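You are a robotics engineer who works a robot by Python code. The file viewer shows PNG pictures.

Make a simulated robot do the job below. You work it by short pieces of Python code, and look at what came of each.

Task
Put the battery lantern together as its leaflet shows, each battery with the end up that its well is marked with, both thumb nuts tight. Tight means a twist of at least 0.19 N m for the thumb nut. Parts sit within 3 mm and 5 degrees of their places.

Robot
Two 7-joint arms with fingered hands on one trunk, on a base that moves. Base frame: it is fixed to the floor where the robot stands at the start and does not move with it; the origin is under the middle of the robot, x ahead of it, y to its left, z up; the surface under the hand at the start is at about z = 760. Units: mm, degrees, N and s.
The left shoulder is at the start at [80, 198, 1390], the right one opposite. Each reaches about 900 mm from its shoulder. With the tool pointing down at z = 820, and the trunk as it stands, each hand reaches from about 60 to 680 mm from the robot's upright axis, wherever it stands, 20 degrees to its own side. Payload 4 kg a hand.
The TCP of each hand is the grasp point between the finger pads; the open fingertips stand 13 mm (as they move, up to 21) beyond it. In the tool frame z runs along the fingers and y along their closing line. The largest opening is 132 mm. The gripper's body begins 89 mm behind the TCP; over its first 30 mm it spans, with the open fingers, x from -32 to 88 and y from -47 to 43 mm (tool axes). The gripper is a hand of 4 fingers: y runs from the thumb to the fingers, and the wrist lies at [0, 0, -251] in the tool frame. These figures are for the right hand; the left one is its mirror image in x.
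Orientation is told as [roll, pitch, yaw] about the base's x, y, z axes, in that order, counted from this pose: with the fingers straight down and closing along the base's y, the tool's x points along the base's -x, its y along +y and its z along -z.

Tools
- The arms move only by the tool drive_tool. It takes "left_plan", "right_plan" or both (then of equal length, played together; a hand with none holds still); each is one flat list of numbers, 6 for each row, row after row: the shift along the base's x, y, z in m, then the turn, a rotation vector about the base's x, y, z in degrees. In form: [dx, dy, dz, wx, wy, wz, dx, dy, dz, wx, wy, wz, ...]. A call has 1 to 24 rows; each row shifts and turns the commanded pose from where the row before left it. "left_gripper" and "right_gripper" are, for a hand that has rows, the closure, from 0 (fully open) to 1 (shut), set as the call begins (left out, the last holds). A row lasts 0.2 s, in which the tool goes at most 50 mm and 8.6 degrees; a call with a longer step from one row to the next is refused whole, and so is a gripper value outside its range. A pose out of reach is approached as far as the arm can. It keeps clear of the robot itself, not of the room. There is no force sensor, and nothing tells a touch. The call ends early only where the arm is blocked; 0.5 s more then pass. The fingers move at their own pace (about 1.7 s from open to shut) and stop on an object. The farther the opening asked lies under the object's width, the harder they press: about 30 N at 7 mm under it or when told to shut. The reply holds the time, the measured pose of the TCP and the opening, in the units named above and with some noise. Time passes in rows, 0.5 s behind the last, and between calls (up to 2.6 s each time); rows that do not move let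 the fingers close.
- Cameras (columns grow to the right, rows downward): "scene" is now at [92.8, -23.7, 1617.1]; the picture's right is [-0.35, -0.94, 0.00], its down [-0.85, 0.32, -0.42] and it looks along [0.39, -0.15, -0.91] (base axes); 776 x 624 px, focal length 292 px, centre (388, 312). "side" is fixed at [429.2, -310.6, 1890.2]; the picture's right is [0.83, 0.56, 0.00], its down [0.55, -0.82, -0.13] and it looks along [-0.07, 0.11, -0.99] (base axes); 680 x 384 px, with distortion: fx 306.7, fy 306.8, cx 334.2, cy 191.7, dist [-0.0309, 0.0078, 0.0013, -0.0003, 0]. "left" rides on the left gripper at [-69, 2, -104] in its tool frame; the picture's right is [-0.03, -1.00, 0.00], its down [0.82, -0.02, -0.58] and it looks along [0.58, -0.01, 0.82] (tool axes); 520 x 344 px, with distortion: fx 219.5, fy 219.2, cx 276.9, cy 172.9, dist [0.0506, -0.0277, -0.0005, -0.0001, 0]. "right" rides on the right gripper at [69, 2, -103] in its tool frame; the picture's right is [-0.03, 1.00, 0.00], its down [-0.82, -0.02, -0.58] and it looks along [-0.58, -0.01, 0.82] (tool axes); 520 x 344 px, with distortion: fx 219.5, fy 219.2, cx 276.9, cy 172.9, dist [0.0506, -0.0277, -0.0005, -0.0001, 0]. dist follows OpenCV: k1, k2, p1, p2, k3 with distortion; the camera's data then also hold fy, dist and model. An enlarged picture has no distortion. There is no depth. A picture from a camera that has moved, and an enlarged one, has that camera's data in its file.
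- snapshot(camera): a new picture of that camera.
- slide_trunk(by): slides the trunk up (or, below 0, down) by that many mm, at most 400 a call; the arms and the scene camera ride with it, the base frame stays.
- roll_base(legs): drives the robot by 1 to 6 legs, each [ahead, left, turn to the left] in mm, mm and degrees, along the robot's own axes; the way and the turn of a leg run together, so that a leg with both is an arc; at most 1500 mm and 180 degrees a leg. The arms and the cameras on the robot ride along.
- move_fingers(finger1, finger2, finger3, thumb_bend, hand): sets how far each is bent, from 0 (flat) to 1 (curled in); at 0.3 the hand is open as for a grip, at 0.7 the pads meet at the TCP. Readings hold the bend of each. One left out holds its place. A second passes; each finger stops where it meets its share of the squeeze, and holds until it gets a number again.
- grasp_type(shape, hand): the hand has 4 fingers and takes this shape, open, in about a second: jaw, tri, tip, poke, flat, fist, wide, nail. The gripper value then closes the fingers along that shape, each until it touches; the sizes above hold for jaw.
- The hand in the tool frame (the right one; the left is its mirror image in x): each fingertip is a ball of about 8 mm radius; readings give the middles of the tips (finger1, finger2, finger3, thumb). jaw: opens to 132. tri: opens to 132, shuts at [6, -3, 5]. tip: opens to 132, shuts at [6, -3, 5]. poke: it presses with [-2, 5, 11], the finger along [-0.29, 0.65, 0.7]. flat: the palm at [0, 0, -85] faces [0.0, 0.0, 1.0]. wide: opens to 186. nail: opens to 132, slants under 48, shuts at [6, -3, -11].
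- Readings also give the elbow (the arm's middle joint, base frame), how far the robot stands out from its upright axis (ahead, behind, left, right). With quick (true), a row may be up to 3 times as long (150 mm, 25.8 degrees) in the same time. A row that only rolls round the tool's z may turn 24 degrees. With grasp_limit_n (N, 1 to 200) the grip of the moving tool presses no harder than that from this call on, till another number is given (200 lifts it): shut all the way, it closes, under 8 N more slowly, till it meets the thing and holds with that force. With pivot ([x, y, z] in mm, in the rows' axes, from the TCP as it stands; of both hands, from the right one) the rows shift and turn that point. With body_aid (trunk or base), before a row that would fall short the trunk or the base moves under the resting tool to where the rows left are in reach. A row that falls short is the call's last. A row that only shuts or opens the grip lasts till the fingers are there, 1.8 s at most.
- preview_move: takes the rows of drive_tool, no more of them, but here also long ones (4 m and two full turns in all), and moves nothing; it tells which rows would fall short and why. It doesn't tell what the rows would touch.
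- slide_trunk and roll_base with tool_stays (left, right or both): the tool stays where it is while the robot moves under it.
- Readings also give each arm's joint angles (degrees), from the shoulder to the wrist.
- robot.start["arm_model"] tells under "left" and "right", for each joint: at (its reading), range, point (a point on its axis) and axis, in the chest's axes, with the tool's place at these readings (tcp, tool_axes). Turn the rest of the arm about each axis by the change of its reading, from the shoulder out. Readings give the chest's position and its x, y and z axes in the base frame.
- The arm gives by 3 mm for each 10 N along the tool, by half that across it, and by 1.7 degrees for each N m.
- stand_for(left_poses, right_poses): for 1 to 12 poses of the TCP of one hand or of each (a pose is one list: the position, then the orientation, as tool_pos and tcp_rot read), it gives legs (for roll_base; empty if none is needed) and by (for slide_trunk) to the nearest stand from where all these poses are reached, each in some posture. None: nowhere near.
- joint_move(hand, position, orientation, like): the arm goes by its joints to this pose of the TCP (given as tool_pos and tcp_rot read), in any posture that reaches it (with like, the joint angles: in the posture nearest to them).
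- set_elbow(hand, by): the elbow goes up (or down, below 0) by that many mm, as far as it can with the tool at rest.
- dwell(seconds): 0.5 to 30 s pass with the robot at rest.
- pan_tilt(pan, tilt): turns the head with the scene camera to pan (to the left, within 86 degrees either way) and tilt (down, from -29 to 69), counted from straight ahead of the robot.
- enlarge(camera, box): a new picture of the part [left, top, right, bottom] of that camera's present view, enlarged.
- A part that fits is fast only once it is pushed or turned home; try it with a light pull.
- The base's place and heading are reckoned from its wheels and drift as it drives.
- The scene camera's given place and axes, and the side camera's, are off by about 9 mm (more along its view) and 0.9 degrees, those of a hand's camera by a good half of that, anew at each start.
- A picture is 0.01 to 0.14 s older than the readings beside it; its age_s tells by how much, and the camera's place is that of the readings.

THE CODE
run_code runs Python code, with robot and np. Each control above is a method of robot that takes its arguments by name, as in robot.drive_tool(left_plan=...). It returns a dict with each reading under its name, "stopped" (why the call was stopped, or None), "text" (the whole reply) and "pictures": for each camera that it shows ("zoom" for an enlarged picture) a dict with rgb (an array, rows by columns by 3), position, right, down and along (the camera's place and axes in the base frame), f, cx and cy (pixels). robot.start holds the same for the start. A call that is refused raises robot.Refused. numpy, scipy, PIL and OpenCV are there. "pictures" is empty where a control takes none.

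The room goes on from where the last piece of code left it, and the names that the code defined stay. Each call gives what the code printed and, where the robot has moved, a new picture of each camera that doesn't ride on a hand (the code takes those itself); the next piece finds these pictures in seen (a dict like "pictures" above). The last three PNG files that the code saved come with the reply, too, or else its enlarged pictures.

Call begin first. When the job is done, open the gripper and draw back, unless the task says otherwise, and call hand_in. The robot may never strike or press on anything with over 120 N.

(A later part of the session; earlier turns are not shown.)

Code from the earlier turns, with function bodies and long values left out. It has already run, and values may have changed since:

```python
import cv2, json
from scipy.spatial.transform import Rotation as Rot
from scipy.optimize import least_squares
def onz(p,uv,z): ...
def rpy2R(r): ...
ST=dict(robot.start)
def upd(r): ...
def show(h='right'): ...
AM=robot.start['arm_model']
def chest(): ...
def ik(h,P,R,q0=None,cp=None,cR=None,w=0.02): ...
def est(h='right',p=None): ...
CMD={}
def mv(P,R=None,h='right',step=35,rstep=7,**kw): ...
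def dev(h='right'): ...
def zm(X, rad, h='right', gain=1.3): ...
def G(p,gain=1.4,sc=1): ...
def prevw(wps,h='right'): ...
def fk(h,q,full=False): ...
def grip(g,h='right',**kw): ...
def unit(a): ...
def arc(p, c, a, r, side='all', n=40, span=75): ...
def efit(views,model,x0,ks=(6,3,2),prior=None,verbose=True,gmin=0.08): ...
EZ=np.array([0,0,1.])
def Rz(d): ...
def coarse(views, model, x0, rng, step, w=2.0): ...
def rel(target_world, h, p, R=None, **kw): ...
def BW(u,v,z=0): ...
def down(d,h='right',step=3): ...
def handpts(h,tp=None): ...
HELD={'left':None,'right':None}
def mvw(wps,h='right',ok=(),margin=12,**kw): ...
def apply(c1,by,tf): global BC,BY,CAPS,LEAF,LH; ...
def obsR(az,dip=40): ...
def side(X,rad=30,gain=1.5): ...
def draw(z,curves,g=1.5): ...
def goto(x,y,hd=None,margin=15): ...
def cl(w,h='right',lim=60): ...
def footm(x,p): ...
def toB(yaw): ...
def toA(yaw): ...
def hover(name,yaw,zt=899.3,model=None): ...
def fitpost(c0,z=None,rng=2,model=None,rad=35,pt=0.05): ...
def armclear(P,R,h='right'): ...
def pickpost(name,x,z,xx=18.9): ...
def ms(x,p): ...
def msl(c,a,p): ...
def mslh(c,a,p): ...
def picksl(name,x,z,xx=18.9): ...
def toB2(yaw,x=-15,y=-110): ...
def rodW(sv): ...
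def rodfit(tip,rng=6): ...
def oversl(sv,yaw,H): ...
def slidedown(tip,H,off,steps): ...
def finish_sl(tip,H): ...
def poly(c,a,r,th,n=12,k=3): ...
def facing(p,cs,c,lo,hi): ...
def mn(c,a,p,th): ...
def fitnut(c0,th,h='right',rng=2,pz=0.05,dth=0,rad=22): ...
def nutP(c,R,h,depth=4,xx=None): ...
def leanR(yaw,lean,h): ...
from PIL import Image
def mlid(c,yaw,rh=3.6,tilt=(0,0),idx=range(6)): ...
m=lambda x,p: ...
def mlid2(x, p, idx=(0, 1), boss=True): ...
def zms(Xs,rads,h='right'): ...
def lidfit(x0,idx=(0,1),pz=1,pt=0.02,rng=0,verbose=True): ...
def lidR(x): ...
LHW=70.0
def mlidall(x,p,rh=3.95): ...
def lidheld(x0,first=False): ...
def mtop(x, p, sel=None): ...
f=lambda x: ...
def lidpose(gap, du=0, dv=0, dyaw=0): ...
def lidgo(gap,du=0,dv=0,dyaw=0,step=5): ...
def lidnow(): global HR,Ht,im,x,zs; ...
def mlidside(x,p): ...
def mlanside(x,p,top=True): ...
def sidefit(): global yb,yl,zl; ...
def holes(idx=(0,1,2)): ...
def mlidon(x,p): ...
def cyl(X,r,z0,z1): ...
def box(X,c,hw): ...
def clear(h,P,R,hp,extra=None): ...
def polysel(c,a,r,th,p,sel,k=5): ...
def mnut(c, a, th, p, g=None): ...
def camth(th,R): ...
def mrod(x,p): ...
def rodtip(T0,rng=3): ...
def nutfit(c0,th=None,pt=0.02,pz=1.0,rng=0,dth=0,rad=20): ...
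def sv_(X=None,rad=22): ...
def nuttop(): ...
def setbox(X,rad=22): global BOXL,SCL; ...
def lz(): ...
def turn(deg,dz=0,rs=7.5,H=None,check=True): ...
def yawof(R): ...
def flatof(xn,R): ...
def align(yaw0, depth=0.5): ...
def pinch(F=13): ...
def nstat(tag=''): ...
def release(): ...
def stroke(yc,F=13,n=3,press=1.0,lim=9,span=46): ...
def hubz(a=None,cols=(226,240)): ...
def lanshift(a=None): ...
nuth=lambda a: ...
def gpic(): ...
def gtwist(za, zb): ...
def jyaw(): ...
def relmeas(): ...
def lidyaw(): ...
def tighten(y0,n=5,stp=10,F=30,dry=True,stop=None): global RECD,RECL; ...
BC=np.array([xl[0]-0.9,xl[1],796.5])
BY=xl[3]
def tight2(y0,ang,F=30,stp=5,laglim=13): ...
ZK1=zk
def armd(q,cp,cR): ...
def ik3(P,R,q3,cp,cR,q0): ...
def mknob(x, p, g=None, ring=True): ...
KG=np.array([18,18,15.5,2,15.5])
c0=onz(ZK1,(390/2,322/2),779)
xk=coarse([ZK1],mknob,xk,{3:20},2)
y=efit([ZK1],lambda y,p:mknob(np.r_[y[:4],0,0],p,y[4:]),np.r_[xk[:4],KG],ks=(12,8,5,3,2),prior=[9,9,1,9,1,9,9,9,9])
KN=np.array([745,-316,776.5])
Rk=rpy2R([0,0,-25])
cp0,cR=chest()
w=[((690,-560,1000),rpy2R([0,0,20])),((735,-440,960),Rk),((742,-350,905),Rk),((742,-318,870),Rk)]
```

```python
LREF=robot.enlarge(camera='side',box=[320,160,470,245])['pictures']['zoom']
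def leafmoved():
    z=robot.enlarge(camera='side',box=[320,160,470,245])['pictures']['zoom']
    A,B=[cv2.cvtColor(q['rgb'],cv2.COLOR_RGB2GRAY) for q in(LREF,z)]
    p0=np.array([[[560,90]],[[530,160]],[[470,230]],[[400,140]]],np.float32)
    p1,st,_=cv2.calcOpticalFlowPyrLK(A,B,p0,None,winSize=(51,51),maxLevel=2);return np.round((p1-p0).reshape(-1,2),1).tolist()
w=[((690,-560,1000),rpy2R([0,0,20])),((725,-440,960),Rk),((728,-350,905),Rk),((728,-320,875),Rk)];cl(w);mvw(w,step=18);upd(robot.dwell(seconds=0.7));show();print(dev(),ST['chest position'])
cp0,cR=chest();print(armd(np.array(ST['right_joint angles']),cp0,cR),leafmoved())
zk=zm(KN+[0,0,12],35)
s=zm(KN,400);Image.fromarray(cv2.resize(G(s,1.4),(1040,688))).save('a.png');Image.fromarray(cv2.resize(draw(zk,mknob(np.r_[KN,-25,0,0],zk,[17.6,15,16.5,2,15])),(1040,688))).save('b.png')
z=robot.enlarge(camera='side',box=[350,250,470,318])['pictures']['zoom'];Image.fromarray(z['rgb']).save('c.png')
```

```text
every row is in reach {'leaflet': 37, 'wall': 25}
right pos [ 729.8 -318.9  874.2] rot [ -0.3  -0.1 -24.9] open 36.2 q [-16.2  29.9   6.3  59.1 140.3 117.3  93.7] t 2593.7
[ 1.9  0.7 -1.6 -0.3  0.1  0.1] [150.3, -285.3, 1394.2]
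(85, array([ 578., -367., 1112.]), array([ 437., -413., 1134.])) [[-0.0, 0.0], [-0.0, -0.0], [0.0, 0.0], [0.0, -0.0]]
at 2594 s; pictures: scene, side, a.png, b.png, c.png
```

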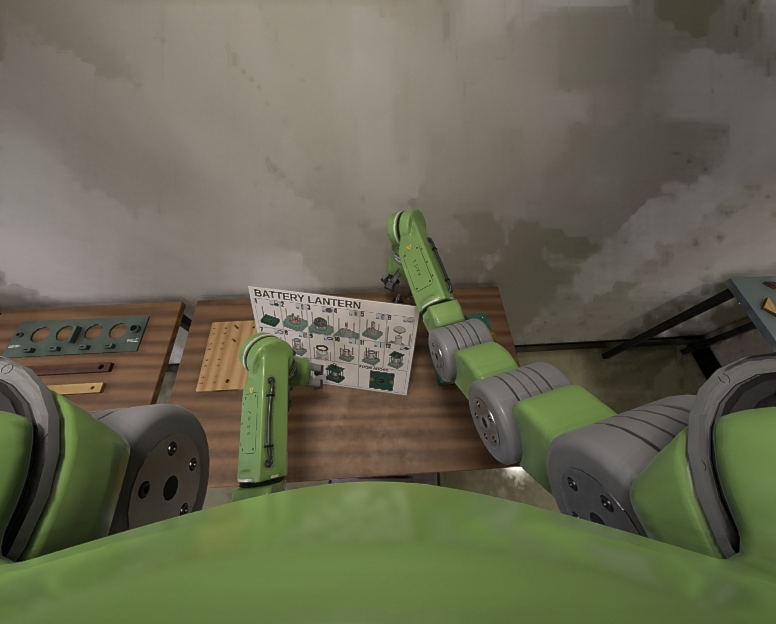

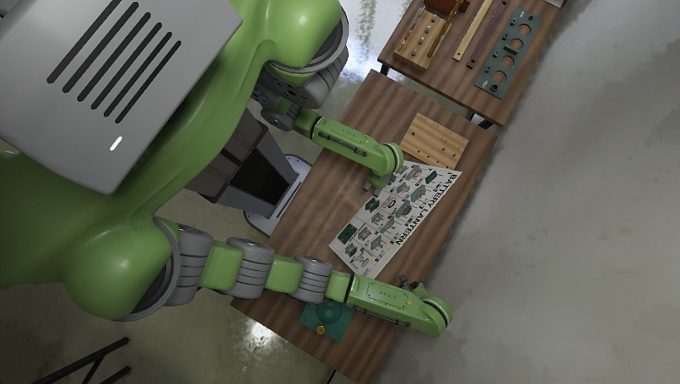

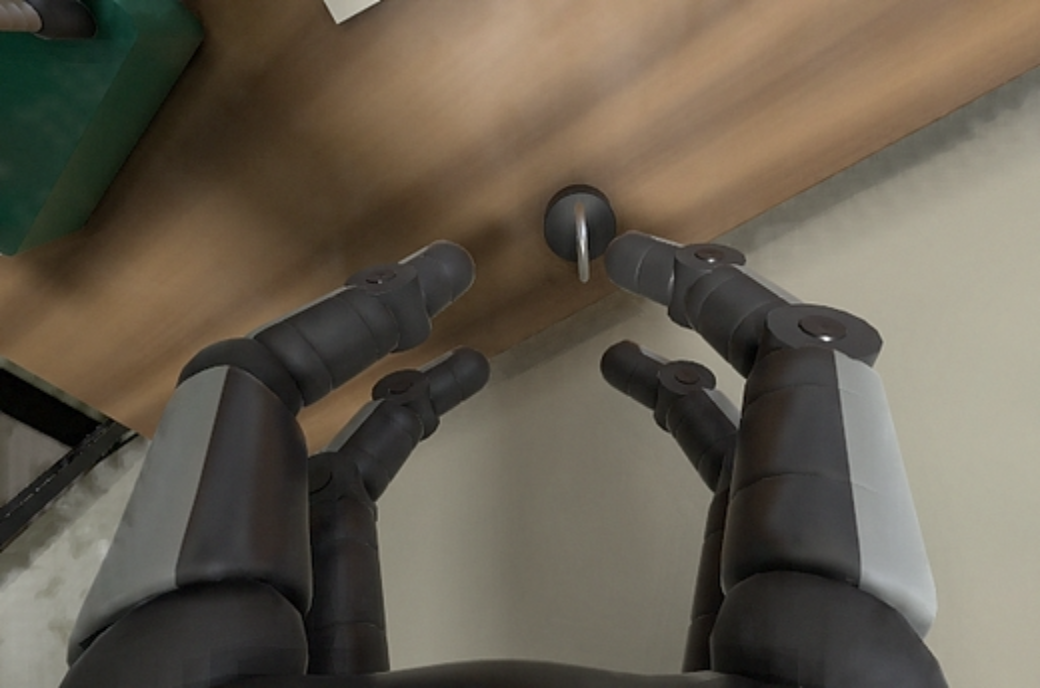

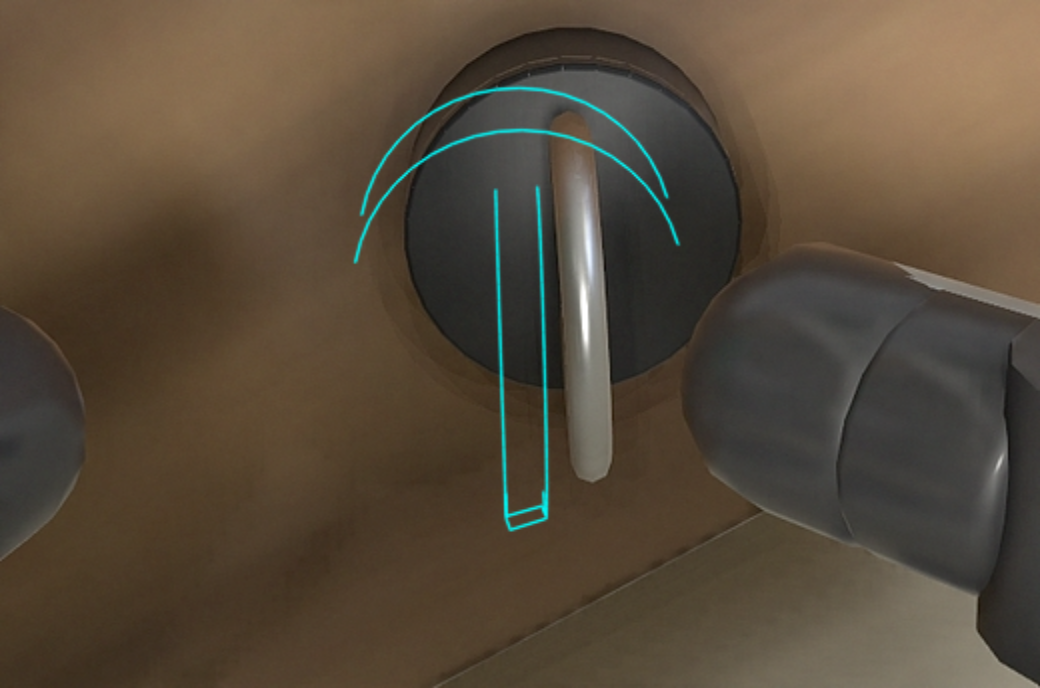

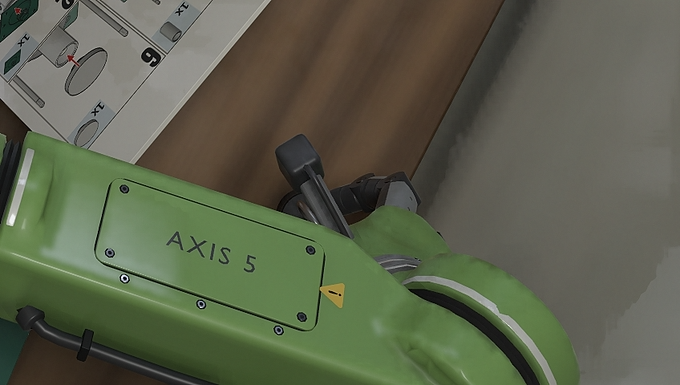

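```python
def mknob(x,p,g=None,ring=True,top=True):
    g=KG if g is None else g;a=unit([np.radians(x[4]),np.radians(x[5]),1]);c=np.array(x[:3])
    o=[arc(p,c-a*0.4,a,g[0],'near',span=80),arc(p,c-a*g[1],a,g[0],'near',span=70)]
    if top:
        f=arc(p,c-a*0.4,a,g[0],'far',span=100,n=60);o+=[f[:11],f[-11:]]
    if ring:
        e=np.array([np.cos(np.radians(x[3])),np.sin(np.radians(x[3])),0]);e=unit(e-a*(e@a));n=np.cross(a,e)
        sg=1 if e@(p['position']-c)>0 else -1;t=np.radians(np.linspace(5,135,20))
        C=c+a*g[4]+g[2]*(sg*np.cos(t)[:,None]*e+np.sin(t)[:,None]*a);o+=[C+g[3]*n,C-g[3]*n]
    return o
KG=np.array([17.8,15.5,16.3,2.0,15.2])
c0=onz(zk,(573/2,226/2),776.5);print(c0)
y=efit([zk],lambda y,p:mknob(np.r_[y[:4],0,0],p,y[4:]),np.r_[c0,-25,KG],ks=(6,4,2),prior=[9,9,.05,9,1,9,.05,9,.05]);KG=y[4:];xk=np.r_[y[:4],0,0]
Image.fromarray(cv2.resize(draw(zk,mknob(xk,zk)),(1040,688))).save('b.png')
e1=onz(s,(700/2,252/2),761);e2=onz(s,(1030/2,70/2),761);print('table back edge',e1,e2)
grip(0.75);Rk=rpy2R([0,0,xk[3]])
rel([xk[0],xk[1],845],'right',zk,R=Rk,step=10);upd(robot.dwell(seconds=0.7))
def armnow():
    cp,cR=chest();print('TCP',est()[0],'dev',dev(),'arm',armd(np.array(ST['right_joint angles']),cp,cR),ST['right_joint angles'],'chest',cp,'leaf',leafmoved())
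armnow()
down(25,step=8);armnow()
```

```text
[ 740.6 -307.4  776.5]
fit [ 741.89 -308.08  776.5   -22.32   17.57   15.09   16.3     2.03   15.2 ] med 0.26 ok 0.98
table back edge [ 787.8 -257.4  761. ] [ 771.7 -109.5  761. ]
TCP [ 740.9 -308.5  845.3] dev [ 0.9  0.3 -1.3 -0.3 -0.1 -0.2] arm (78, array([ 589., -358., 1105.]), array([ 453., -405., 1147.])) [-17.0, 36.4, 0.8, 50.5, 146.1, 106.1, 97.9] chest [ 150.5 -285.2 1394.2] leaf [[-0.0, -0.0], [0.0, -0.0], [0.0, 0.0], [0.0, -0.0]]
TCP [ 742.4 -308.1  821.4] dev [ 2.4  0.7 -0.2 -0.3 -0.1 -0.1] arm (69, array([ 591., -357., 1096.]), array([ 460., -403., 1152.])) [-17.0, 39.6, -2.7, 45.0, 149.7, 98.2, 101.5] chest [ 150.4 -285.3 1394.2] leaf [[-0.0, 0.0], [-0.0, -0.0], [0.0, 0.0], [0.0, -0.0]]
at 2598 s; pictures: scene, side, b.png
```

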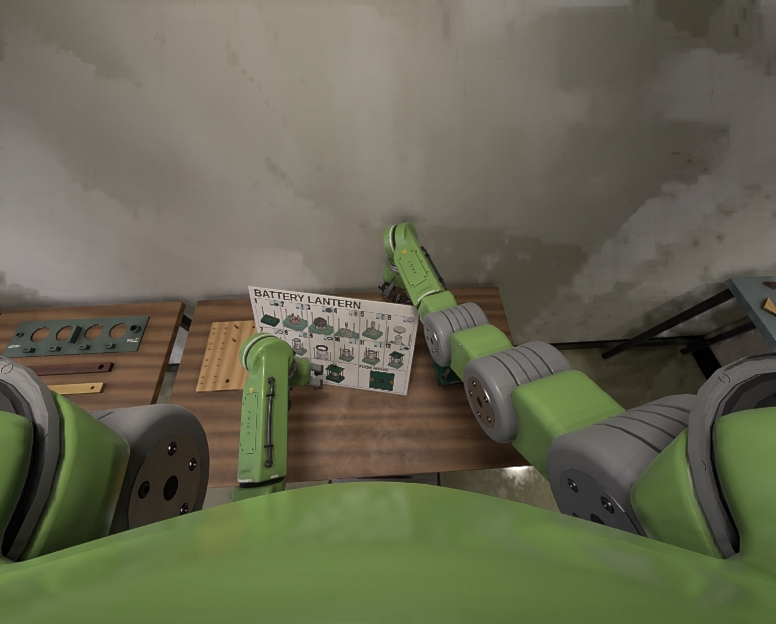

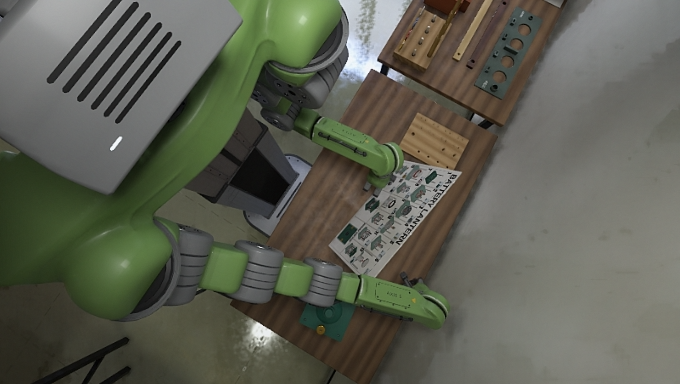

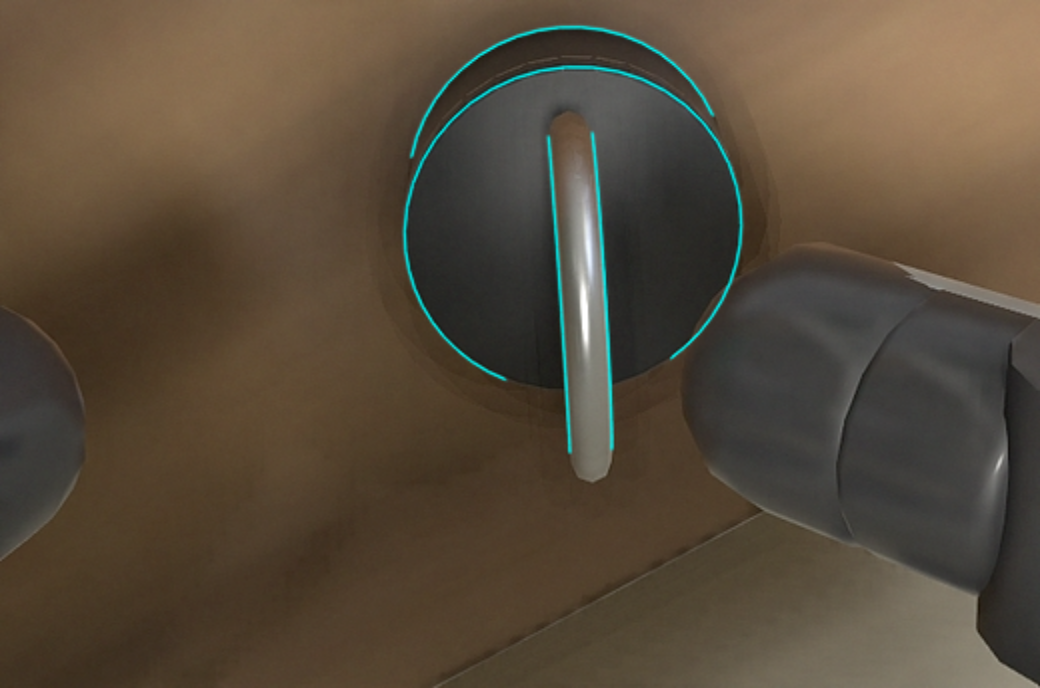

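```python
cp0,cR=chest();Pf=np.array([742,-308,777.5])
for dz in (0,6,12,18):
    q,e=ik('right',Pf,Rk,cp=cp0+[0,0,dz],cR=cR);print(dz,round(e,1),armd(q,cp0+[0,0,dz],cR),np.round(q))
def knobfit(x0,pt=0.02,pz=0.05,rad=28,rng=0,top=True):
    z=zm(np.array(x0[:3])+[0,0,10],rad);m=lambda x,p:mknob(x,p,top=top);x=np.array(x0,float)
    if rng:x=coarse([z],m,x,{0:rng,1:rng},0.5);x=coarse([z],m,x,{3:6},1)
    x=efit([z],m,x,ks=(6,4,2),prior=[9,9,pz,9,pt,pt],verbose=False);print('knob',x,'in hand',z['R'].T@(x[:3]-z['P']),'ring-hand',round((x[3]-yawof(z['R'])+90)%180-90,1))
    return x,z,draw(z,m(x,z),1.5)[:344]
xk,zk,im=knobfit(xk,rng=2,pz=1)
rel([xk[0],xk[1],805],'right',zk,step=6);upd(robot.dwell(seconds=0.5));armnow()
down(10,step=4);armnow()
xk,zk,im=knobfit(xk,rng=2,pz=1);Image.fromarray(im).save('a.png')
```

```text
0 0.3 (73, array([ 634., -345., 1087.]), array([ 499., -390., 1199.])) [-17.  55. -12.  20. 159.  74. 110.]
6 3.1 (76, array([ 632., -345., 1090.]), array([ 500., -390., 1206.])) [-17.  55. -12.  19. 160.  72. 111.]
12 5.9 (77, array([ 630., -346., 1093.]), array([ 498., -391., 1209.])) [-17.  55. -12.  19. 160.  71. 111.]
18 8.8 (77, array([ 640., -343., 1088.]), array([ 497., -391., 1213.])) [-17.  54. -12.  19. 161.  70. 112.]
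knob [ 742.4 -308.2  776.9  -22.4   -0.    -0. ] in hand [ 0.2  0.  44.5] ring-hand 0.1
TCP [ 741.3 -308.1  805. ] dev [ 1.4  0.8 -0.2 -0.3 -0.1 -0.1] arm (64, array([ 607., -352., 1087.]), array([ 466., -400., 1158.])) [-17.0, 42.3, -5.2, 40.4, 152.1, 92.5, 104.0] chest [ 150.5 -285.3 1394.2] leaf [[-0.0, 0.0], [-0.0, -0.0], [0.0, 0.0], [0.0, -0.0]]
TCP [ 742.9 -307.9  794.3] dev [ 2.9  1.1 -0.9 -0.3 -0.1 -0.2] arm (63, array([ 610., -351., 1086.]), array([ 472., -398., 1164.])) [-17.0, 44.9, -7.1, 36.4, 153.9, 88.1, 105.7] chest [ 150.5 -285.3 1394.2] leaf [[-0.0, 0.0], [-0.0, -0.0], [0.0, -0.0], [0.0, -0.0]]
knob [ 743.1 -308.1  776.4  -22.6    0.    -0. ] in hand [-0.1 -0.1 17.9] ring-hand -0.1
at 2601 s; pictures: scene, side, a.png
```

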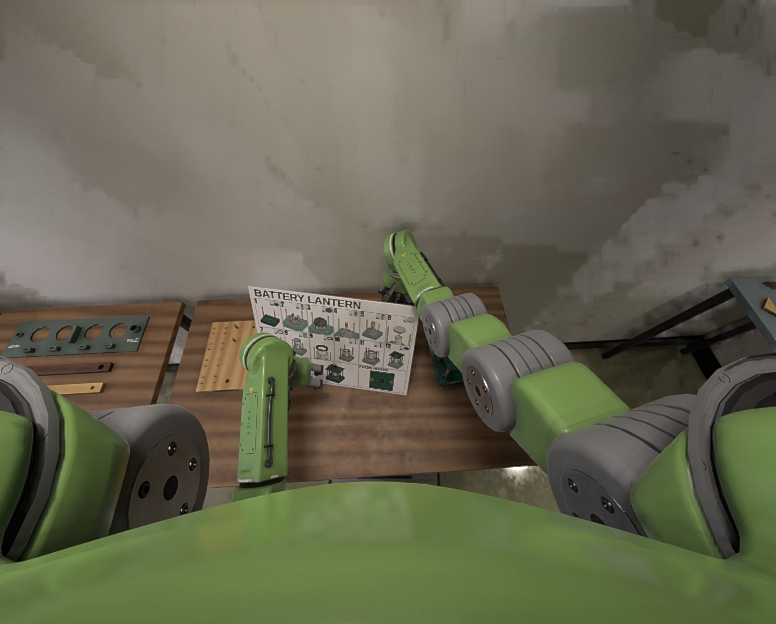

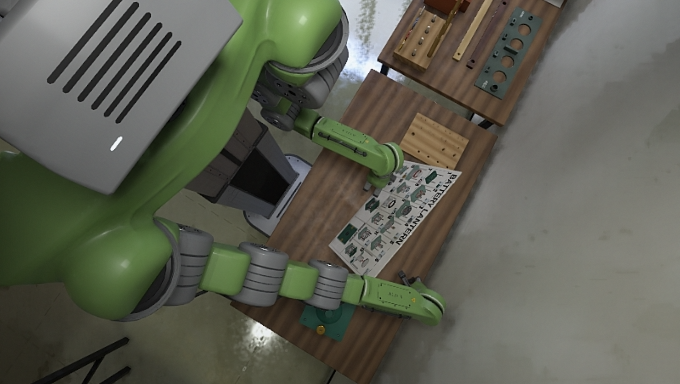

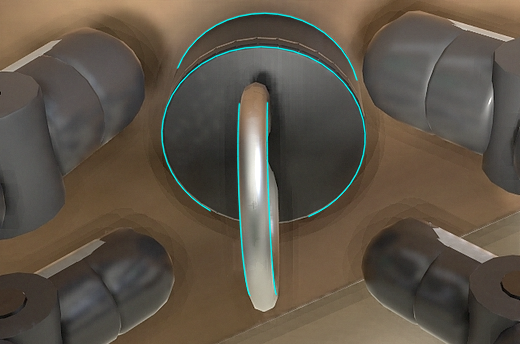

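```python
for d_ in (7,6):
    down(d_,step=3);armnow()
    assert armd(np.array(ST['right_joint angles']),*chest())[0]>55
xk,zk,im=knobfit(xk,rng=1,pz=1)
rel([xk[0],xk[1],xk[2]+0.2],'right',zk,step=2.5);upd(robot.dwell(seconds=0.5));armnow()
xk,zk,im=knobfit(xk,rng=1,pz=1);Image.fromarray(im).save('a.png')
```

```text
TCP [ 741.8 -307.2  787.2] dev [ 1.8  1.7 -0.9 -0.2 -0.1 -0.2] arm (60, array([ 612., -351., 1082.]), array([ 477., -397., 1166.])) [-17.0, 46.6, -8.2, 33.6, 154.9, 85.3, 106.8] chest [ 151.2 -285.7 1391.1] leaf [[-0.0, 0.0], [-0.0, -0.0], [-0.0, -0.0], [0.0, -0.0]]
TCP [ 741.9 -308.1  782. ] dev [ 2.   0.8 -0.2 -0.3 -0.1 -0.2] arm (61, array([ 614., -350., 1082.]), array([ 482., -395., 1172.])) [-17.0, 48.5, -9.4, 30.7, 156.0, 82.5, 107.9] chest [ 151.1 -285.7 1391.1] leaf [[-0.0, -0.0], [0.0, -0.0], [0.0, 0.0], [0.0, -0.0]]
knob [ 742.2 -308.6  776.   -22.8    0.    -0. ] in hand [-0.4 -0.4  6. ] ring-hand -0.3
TCP [ 742.7 -308.8  774.9] dev [ 2.5  0.7 -1.5 -0.3 -0.1 -0.2] arm (74, array([ 633., -345., 1087.]), array([ 501., -390., 1202.])) [-16.9, 55.9, -12.6, 18.9, 159.3, 73.1, 111.2] chest [ 150. -287. 1394.] leaf [[-0.0, 0.0], [0.0, -0.0], [-0.0, 0.0], [0.0, -0.0]]
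knob [ 742.1 -308.5  775.4  -22.8    0.    -0. ] in hand [ 0.7  0.  -0.5] ring-hand -0.3
at 2605 s; pictures: scene, side, a.png
```

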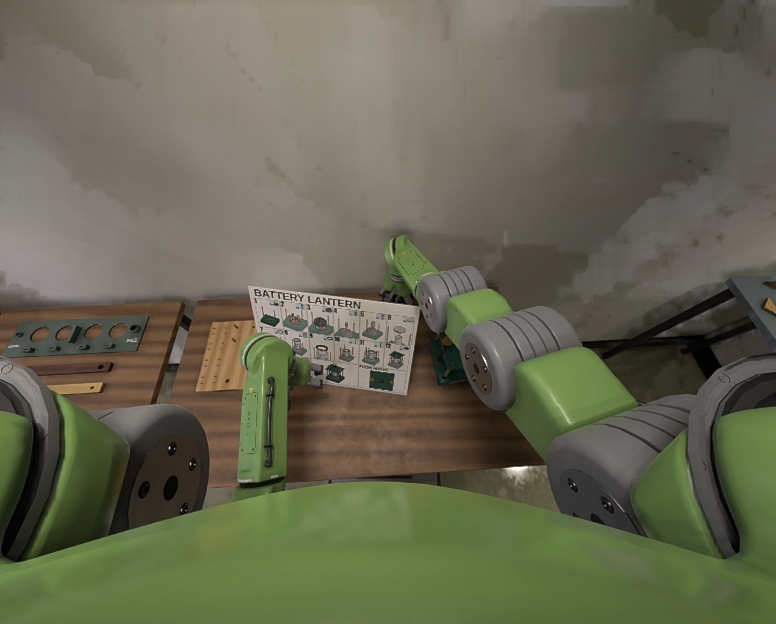

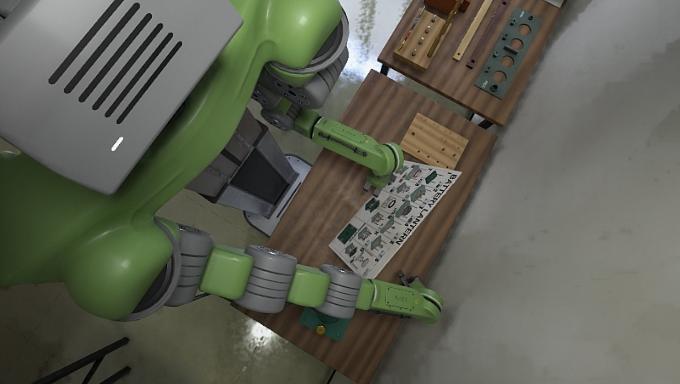

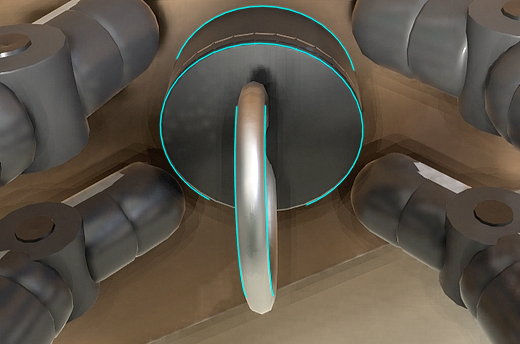

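```python
grip(1.0,grasp_limit_n=7);upd(robot.dwell(seconds=0.8));print(ST['right_fingertips'])
grip(1.0,grasp_limit_n=12);upd(robot.dwell(seconds=0.5));print(ST['right_fingertips'])
xk,zk,im0=knobfit(xk,rng=1,pz=1)
mv(CMD['right'][0]+[0,0,15],step=3);upd(robot.dwell(seconds=0.5));armnow()
mv(CMD['right'][0]+[0,0,20],step=6);upd(robot.dwell(seconds=0.5));armnow();print(ST['right_fingertips'])
xk,zk,im=knobfit(xk+[0,0,35,0,0,0],rng=1,pz=1,pt=2);Image.fromarray(np.hstack([im0,im])).save('a.png')
```

```text
[[18.0, 14.2, 5.2], [-17.6, 15.2, 4.9], [-18.1, -14.5, 4.3], [17.9, -14.2, 4.2]]
[[18.2, 14.1, 4.0], [-17.9, 14.1, 3.9], [-17.8, -14.2, 4.7], [18.7, -13.6, 4.2]]
knob [ 742.6 -308.8  776.2  -24.3    0.    -0. ] in hand [ 0.  -0.  -1.4] ring-hand -1.8
TCP [ 742.6 -308.2  790.5] dev [ 2.3  1.2 -0.9 -0.3 -0.1 -0.1] arm (61, array([ 611., -352., 1083.]), array([ 474., -398., 1165.])) [-16.9, 45.6, -7.5, 35.2, 154.3, 87.0, 106.1] chest [ 150.4 -285.8 1392.1] leaf [[-0.0, 0.0], [-0.0, 0.0], [0.0, 0.0], [0.0, -0.0]]
TCP [ 741.7 -308.2  810.4] dev [ 1.4  1.2 -1.  -0.3 -0.1 -0.1] arm (65, array([ 607., -353., 1088.]), array([ 463., -402., 1153.])) [-16.9, 41.0, -3.8, 42.2, 151.1, 95.0, 102.9] chest [ 150.4 -285.8 1392.1] leaf [[-0.0, 0.0], [0.0, -0.0], [-0.0, -0.0], [0.0, -0.0]]
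[[18.2, 14.1, 4.0], [-17.5, 14.8, 4.3], [-17.8, -14.2, 4.7], [18.7, -13.6, 4.2]]
knob [ 741.3 -308.1  812.6  -23.8    0.6   -0.5] in hand [ 0.4  0.  -2.3] ring-hand -1.3
at 2612 s; pictures: scene, side, a.png
```

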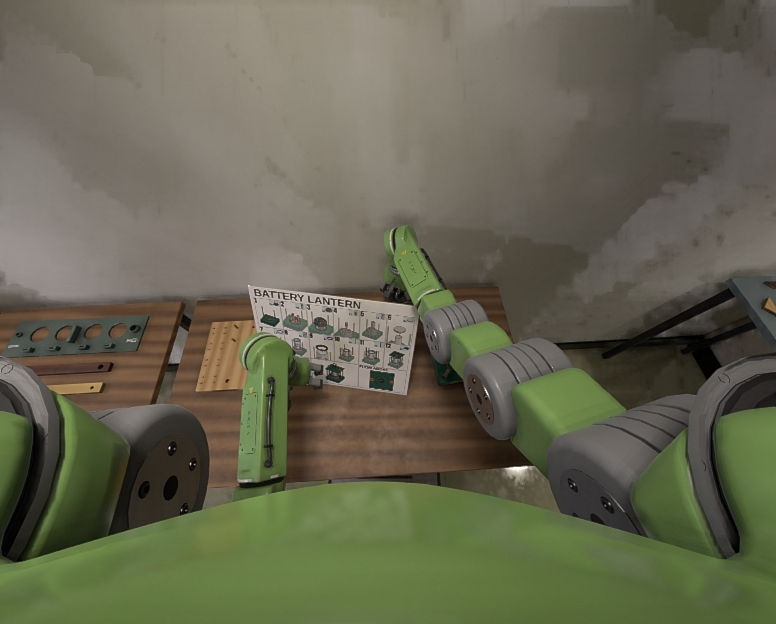

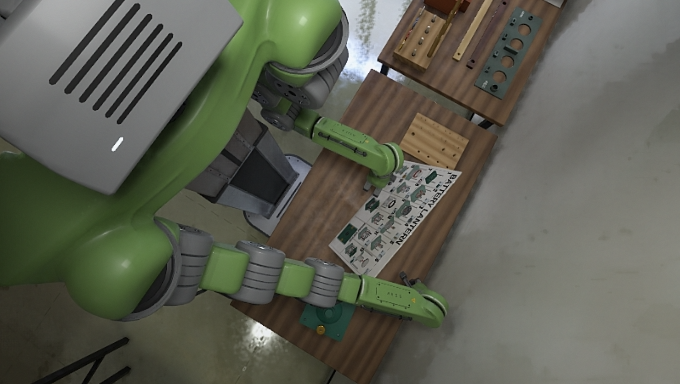

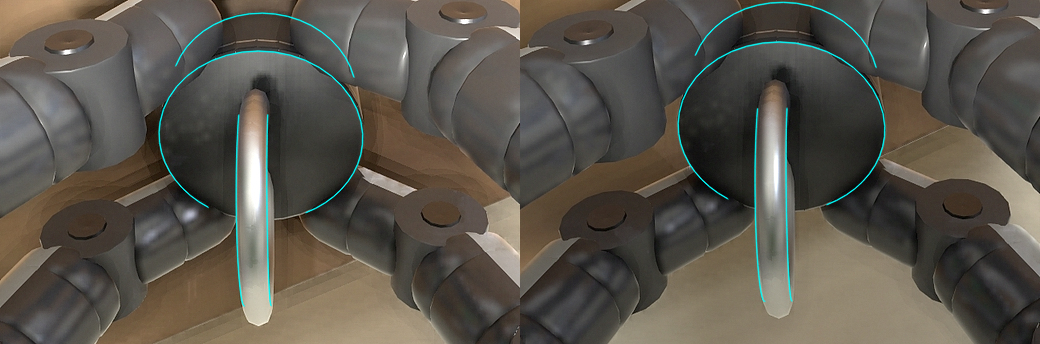

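```python
HK=zk['R'].T@(xk[:3]-zk['P']);HELD['right']=np.array([np.r_[HK+[0,0,6],18]])
w=[((740,-312,870),None),((730,-360,910),None),((720,-450,965),None),((690,-560,1010),rpy2R([0,0,30])),((645,-655,1010),rpy2R([0,0,70]))];cl(w);mvw(w,step=15,margin=8,ok=('table',));upd(robot.dwell(seconds=0.5));print(ST['right_fingertips'],leafmoved())
goto(20,-120);print(ST['right_fingertips']);show();show('left')
```

```text
every row is in reach {'leaflet': 38, 'wall': 12, 'table': 37}
[[18.6, 12.7, 3.9], [-17.5, 14.8, 4.3], [-18.1, -13.0, 4.1], [17.9, -12.5, 3.6]] [[-0.0, 0.0], [0.0, -0.0], [-0.0, 0.0], [0.0, -0.0]]
left {'leaflet': 33}
right {'slv-1': 66, 'nutA': 46, 'nutB': 65, 'rod-1': 51, 'lid': 64, 'boss': 26, 'dome': 53}
base [ 144.2 -282.2    1.9] -> [27.6, -126.8, 2.2] None
[[18.6, 12.7, 3.9], [-17.5, 14.8, 4.3], [-18.1, -13.0, 4.1], [17.9, -12.5, 3.6]]
right pos [ 525.6 -496.8 1009.4] rot [ 0.1  0.  70.2] open 14.6 q [ 24.7  -5.9  69.1  48.5 121.8 145.5 -60.9] t 2624.6
left pos [324.6  97.6 849.4] rot [   0.7    4.9 -175.9] open 52.9 q [   6.1  -40.4   30.5  107.9   38.6 -113.8  -56.5] t 2624.6
at 2625 s; pictures: scene, side, 7091_zoom.png
```

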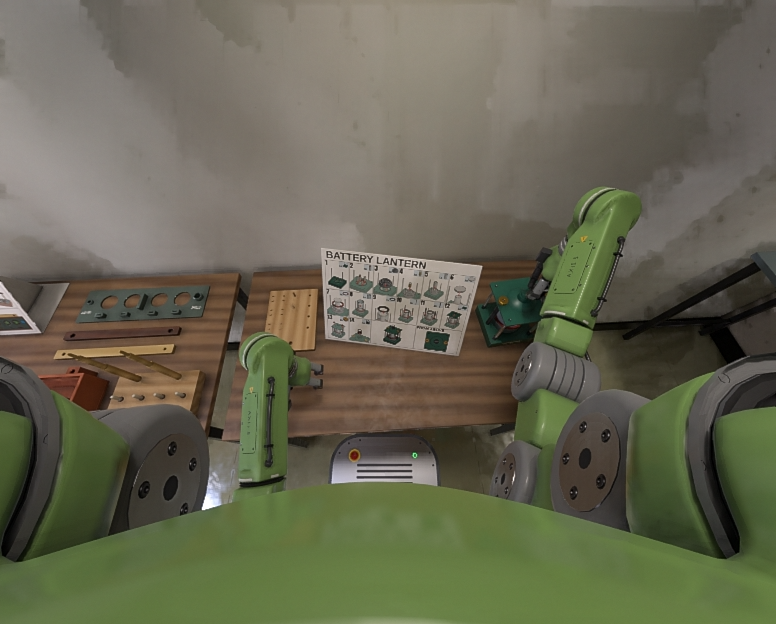

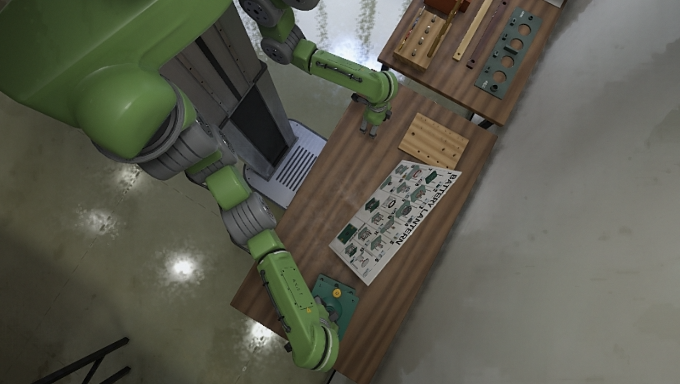

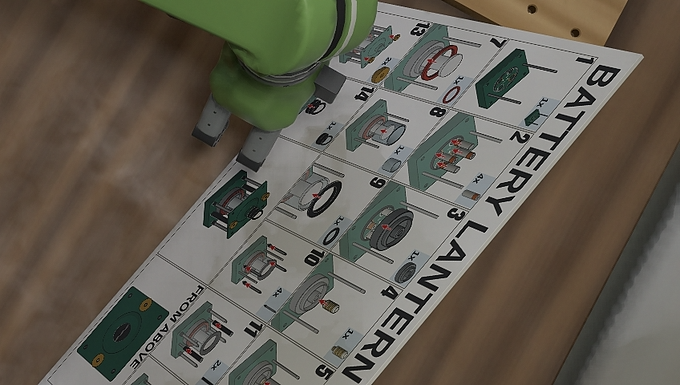

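```python
w=[((360,70,850),leanR(180,10,'left')),((360,-30,855),leanR(172,14,'left')),((355,-170,865),leanR(150,15,'left')),((355,-270,900),leanR(135,30,'left')),((375,-350,945),obsR(-38,38))];cl(w,'left');mvw(w,'left',step=22);grip(0.1,'left')
Rk=rpy2R([0,0,BY+90]);w=[(BW(0,12,205),Rk)];cl(w);mvw(w,step=10);upd(robot.dwell(seconds=0.7));print(ST['right_fingertips'])
def mlid90(x,p):
    Rl=lidR(x);a=Rl[:,2];c=np.array(x[:3]);L=lambda u0,v0,u1,v1,n=20:c+np.c_[np.linspace(u0,u1,n),np.linspace(v0,v1,n),np.zeros(n)]@Rl.T
    return [L(-58,-LHW,-22,-LHW),L(22,-LHW,58,-LHW),L(-LHW,-60,-LHW,5),L(LHW,-60,LHW,5),arc(p,c+a*39.2,a,11.35,'near',span=80)]
zz=zm(BW(0,-20,127),110);xl=coarse([zz],mlid90,np.r_[BW(0,0,127.3),BY,0,0],{0:8,1:8},1.0);xl=efit([zz],mlid90,xl,ks=(6,4,2),prior=[9,9,9,9,.05,.05])
Image.fromarray(cv2.resize(draw(zz,mlid90(xl,zz)),(1040,688))).save('a.png');Image.fromarray(cv2.resize(side(BW(0,0,175),50),(1040,688))).save('b.png')
```

```text
every row is in reach {}
every row is in reach {'nutB': 51, 'rod+1': 57, 'lid': 56, 'boss': 17, 'dome': 44}
[[18.6, 12.7, 3.9], [-17.5, 14.8, 4.3], [-18.1, -13.0, 4.1], [17.9, -12.5, 3.6]]
fit [ 549.99 -499.59  923.72   11.31    0.     -0.01] med 0.21 ok 0.59
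at 2635 s; pictures: scene, side, a.png, b.png
```

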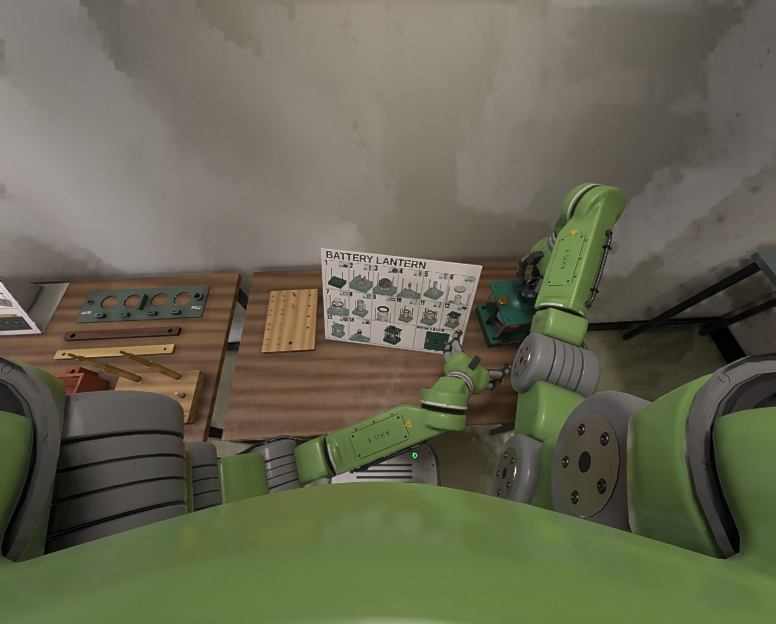

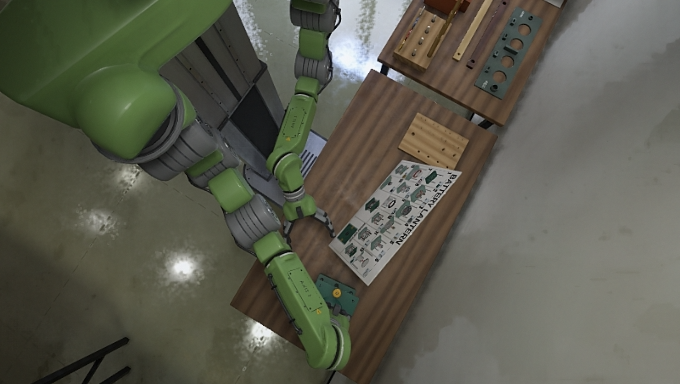

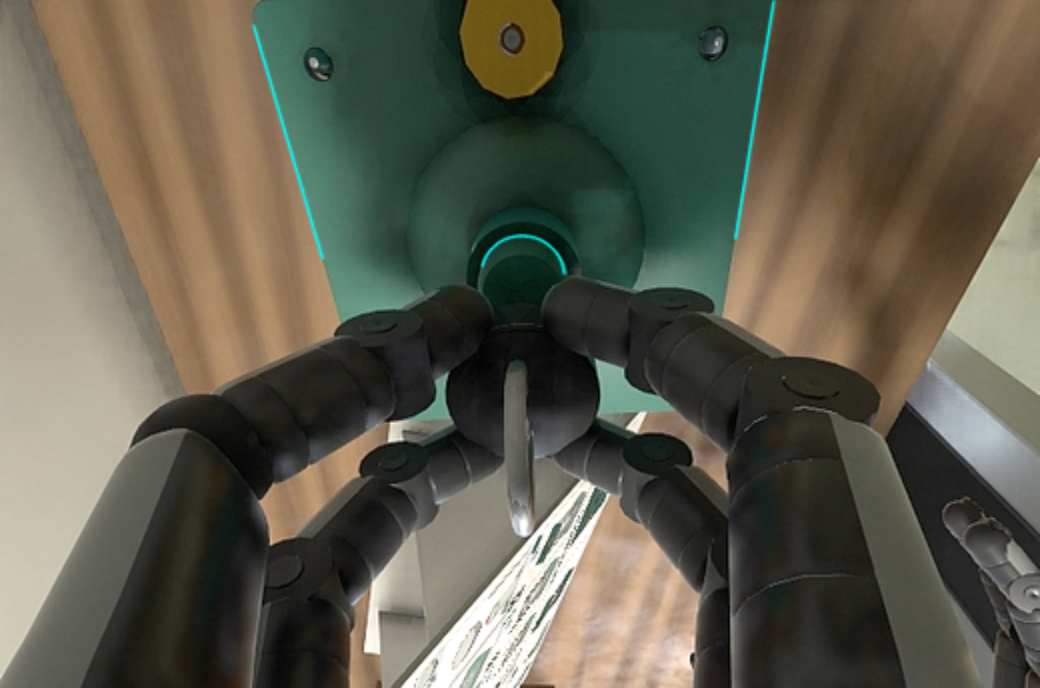

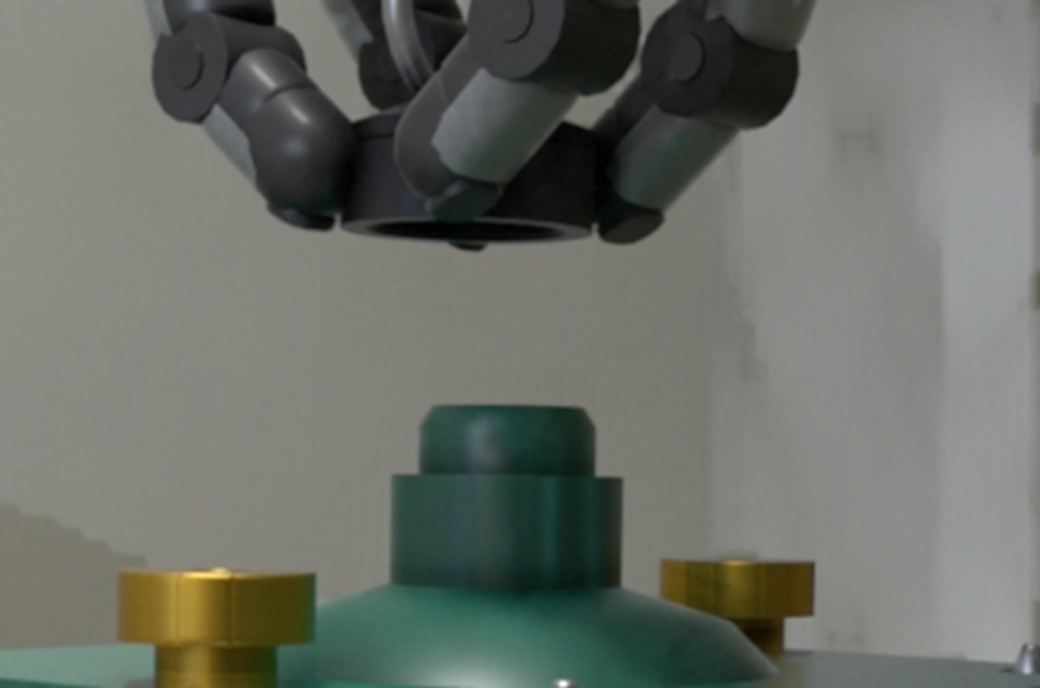

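```python
zb_=zm(xl[:3]+[0,0,35],25)
mb=lambda x,p:[arc(p,x+EZ*39.2,EZ,11.35,'near',span=85),arc(p,x+EZ*28.25,EZ,16.88,'near',span=70),arc(p,x+EZ*28.25,EZ,12.9,'near',span=60)]
xs=efit([zb_],mb,xl[:3],ks=(5,3,2),prior=[9,9,0.02]);imb=draw(zb_,mb(xs,zb_),1.6)[:344]
d=np.r_[xs[:2]-BC[:2],0];apply(BC+d,xl[3],lambda X:X+d)
P,R=est();xk,zk,im=knobfit(np.r_[P+R@HK,yawof(R)-1.3,0,0],rng=1,pz=0.5,pt=1);HK=zk['R'].T@(xk[:3]-zk['P'])
dy=(BY+90-xk[3]+90)%180-90;print(dy)
tr=zb_['R'].T@(xs+EZ*39.2-zb_['P']);dl=zb_['R']@(tr-HK);print(dl)
mv(CMD['right'][0]+dl+[0,0,15.3+4],Rz(dy)@CMD['right'][1],step=5);upd(robot.dwell(seconds=0.7));d0=dev();print(d0)
setbox(BW(0,0,168));a=lz();print(SCL)
Image.fromarray(np.hstack([imb,im])).save('a.png');Image.fromarray(cv2.resize(np.clip(a*1.7,0,255).astype(np.uint8),(1040,688))).save('b.png')
```

```text
fit [ 549.9  -499.59  923.72] med 0.61 ok 0.63
knob [ 547.1 -486.1 1002.9  100.5   -0.1   -1.1] in hand [ 0.6  0.3 -2.5] ring-hand -0.4
0.8277948571429334
[  2.8 -13.5 -40. ]
[-0.3 -0.5 -0.   0.2  0.1 -0.4]
3.7023360950218573
at 2638 s; pictures: scene, side, a.png, b.png
```

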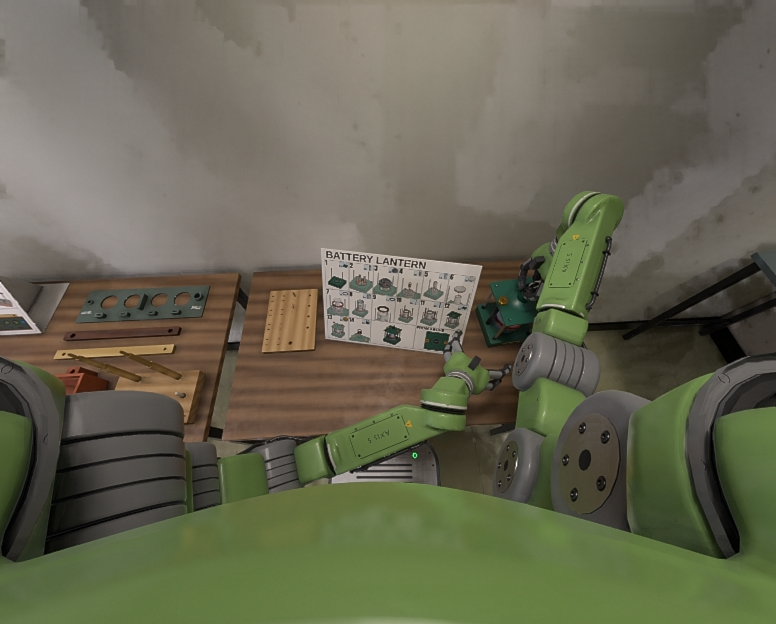

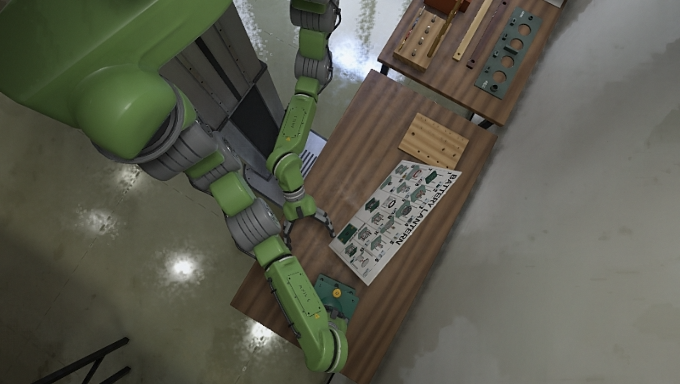

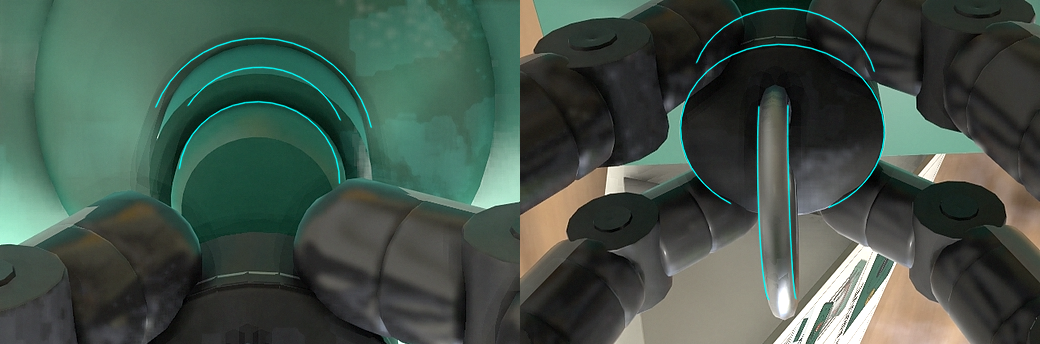

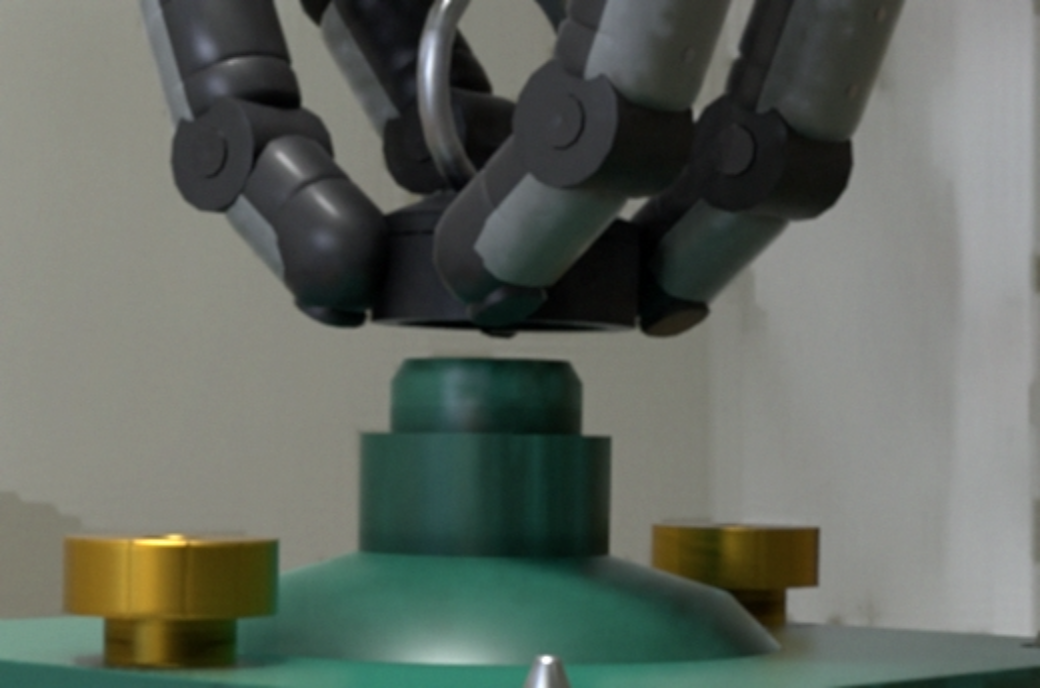

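```python
zq=zms([BW(0,-10,150),BW(0,-20,127)],[30,110])
P,R=zq[0]['P'],zq[0]['R']
xl2=efit([zq[1]],lambda x,p:mlid90(x,p)[:4],np.r_[BW(0,0,127.3),BY,0,0],ks=(6,4,2),prior=[9,9,.3,9,.05,.05]);print('lid in tool',R.T@(xl2[:3]-P))
md=lambda x,p:[arc(p,x,EZ,37,'near',span=60)]
xk,zk,im=knobfit(np.r_[P+R@HK,BY+90,0,0],rng=1,pz=0.5,pt=1)
Image.fromarray(np.hstack([draw(zq[0],mb(xl2[:3],zq[0])+mknob(np.r_[P+R@HK,BY+90,0,0],zq[0]),1.6)[:344],draw(zq[1],mlid90(xl2,zq[1]))[:344]])).save('a.png')
```

```text
fit [ 549.84 -499.89  923.93   11.45   -0.     -0.  ] med 0.11 ok 0.8
lid in tool [ 2.   0.5 56.8]
knob [ 549.8 -498.6  983.3  101.4   -0.1   -0.6] in hand [ 0.5  0.3 -2.6] ring-hand -0.1
at 2638 s; pictures: a.png
```

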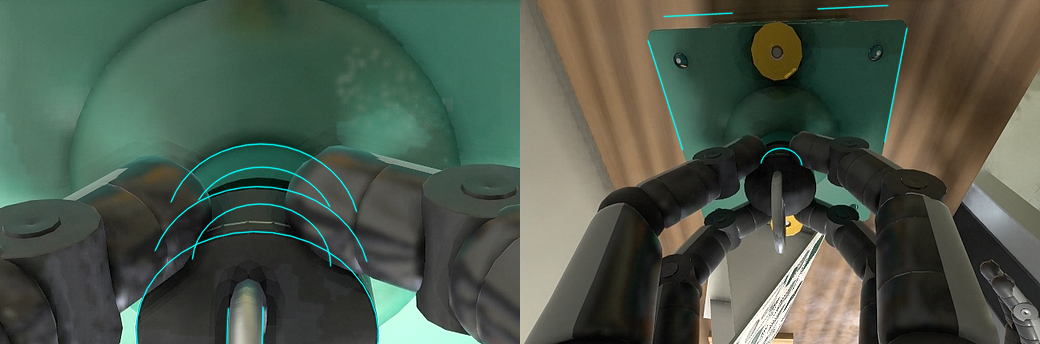

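```python
mv(CMD['right'][0]+Rz(BY)@[0,3.8,-2],step=2);upd(robot.dwell(seconds=0.7));d0=dev()
zz=zm(BW(0,-20,127),110);xl2=efit([zz],lambda x,p:mlid90(x,p)[:4],np.r_[BW(0,4.5,127.3),BY,0,0],ks=(6,4,2),prior=[9,9,.3,9,.05,.05]);print('lid in tool',zz['R'].T@(xl2[:3]-zz['P']))
d=np.r_[xl2[:2]-BC[:2],0];apply(BC+d,xl2[3],lambda X:X+d)
a=lz();Image.fromarray(cv2.resize(np.clip(a*1.7,0,255).astype(np.uint8),(1040,688))).save('b.png');Image.fromarray(draw(zz,mlid90(xl2,zz))).save('a.png')
```

```text
fit [ 549.53 -494.09  923.82   11.2    -0.     -0.  ] med 0.03 ok 1.0
lid in tool [ 0.3  0.4 54.4]
at 2640 s; pictures: scene, side, b.png, a.png
```

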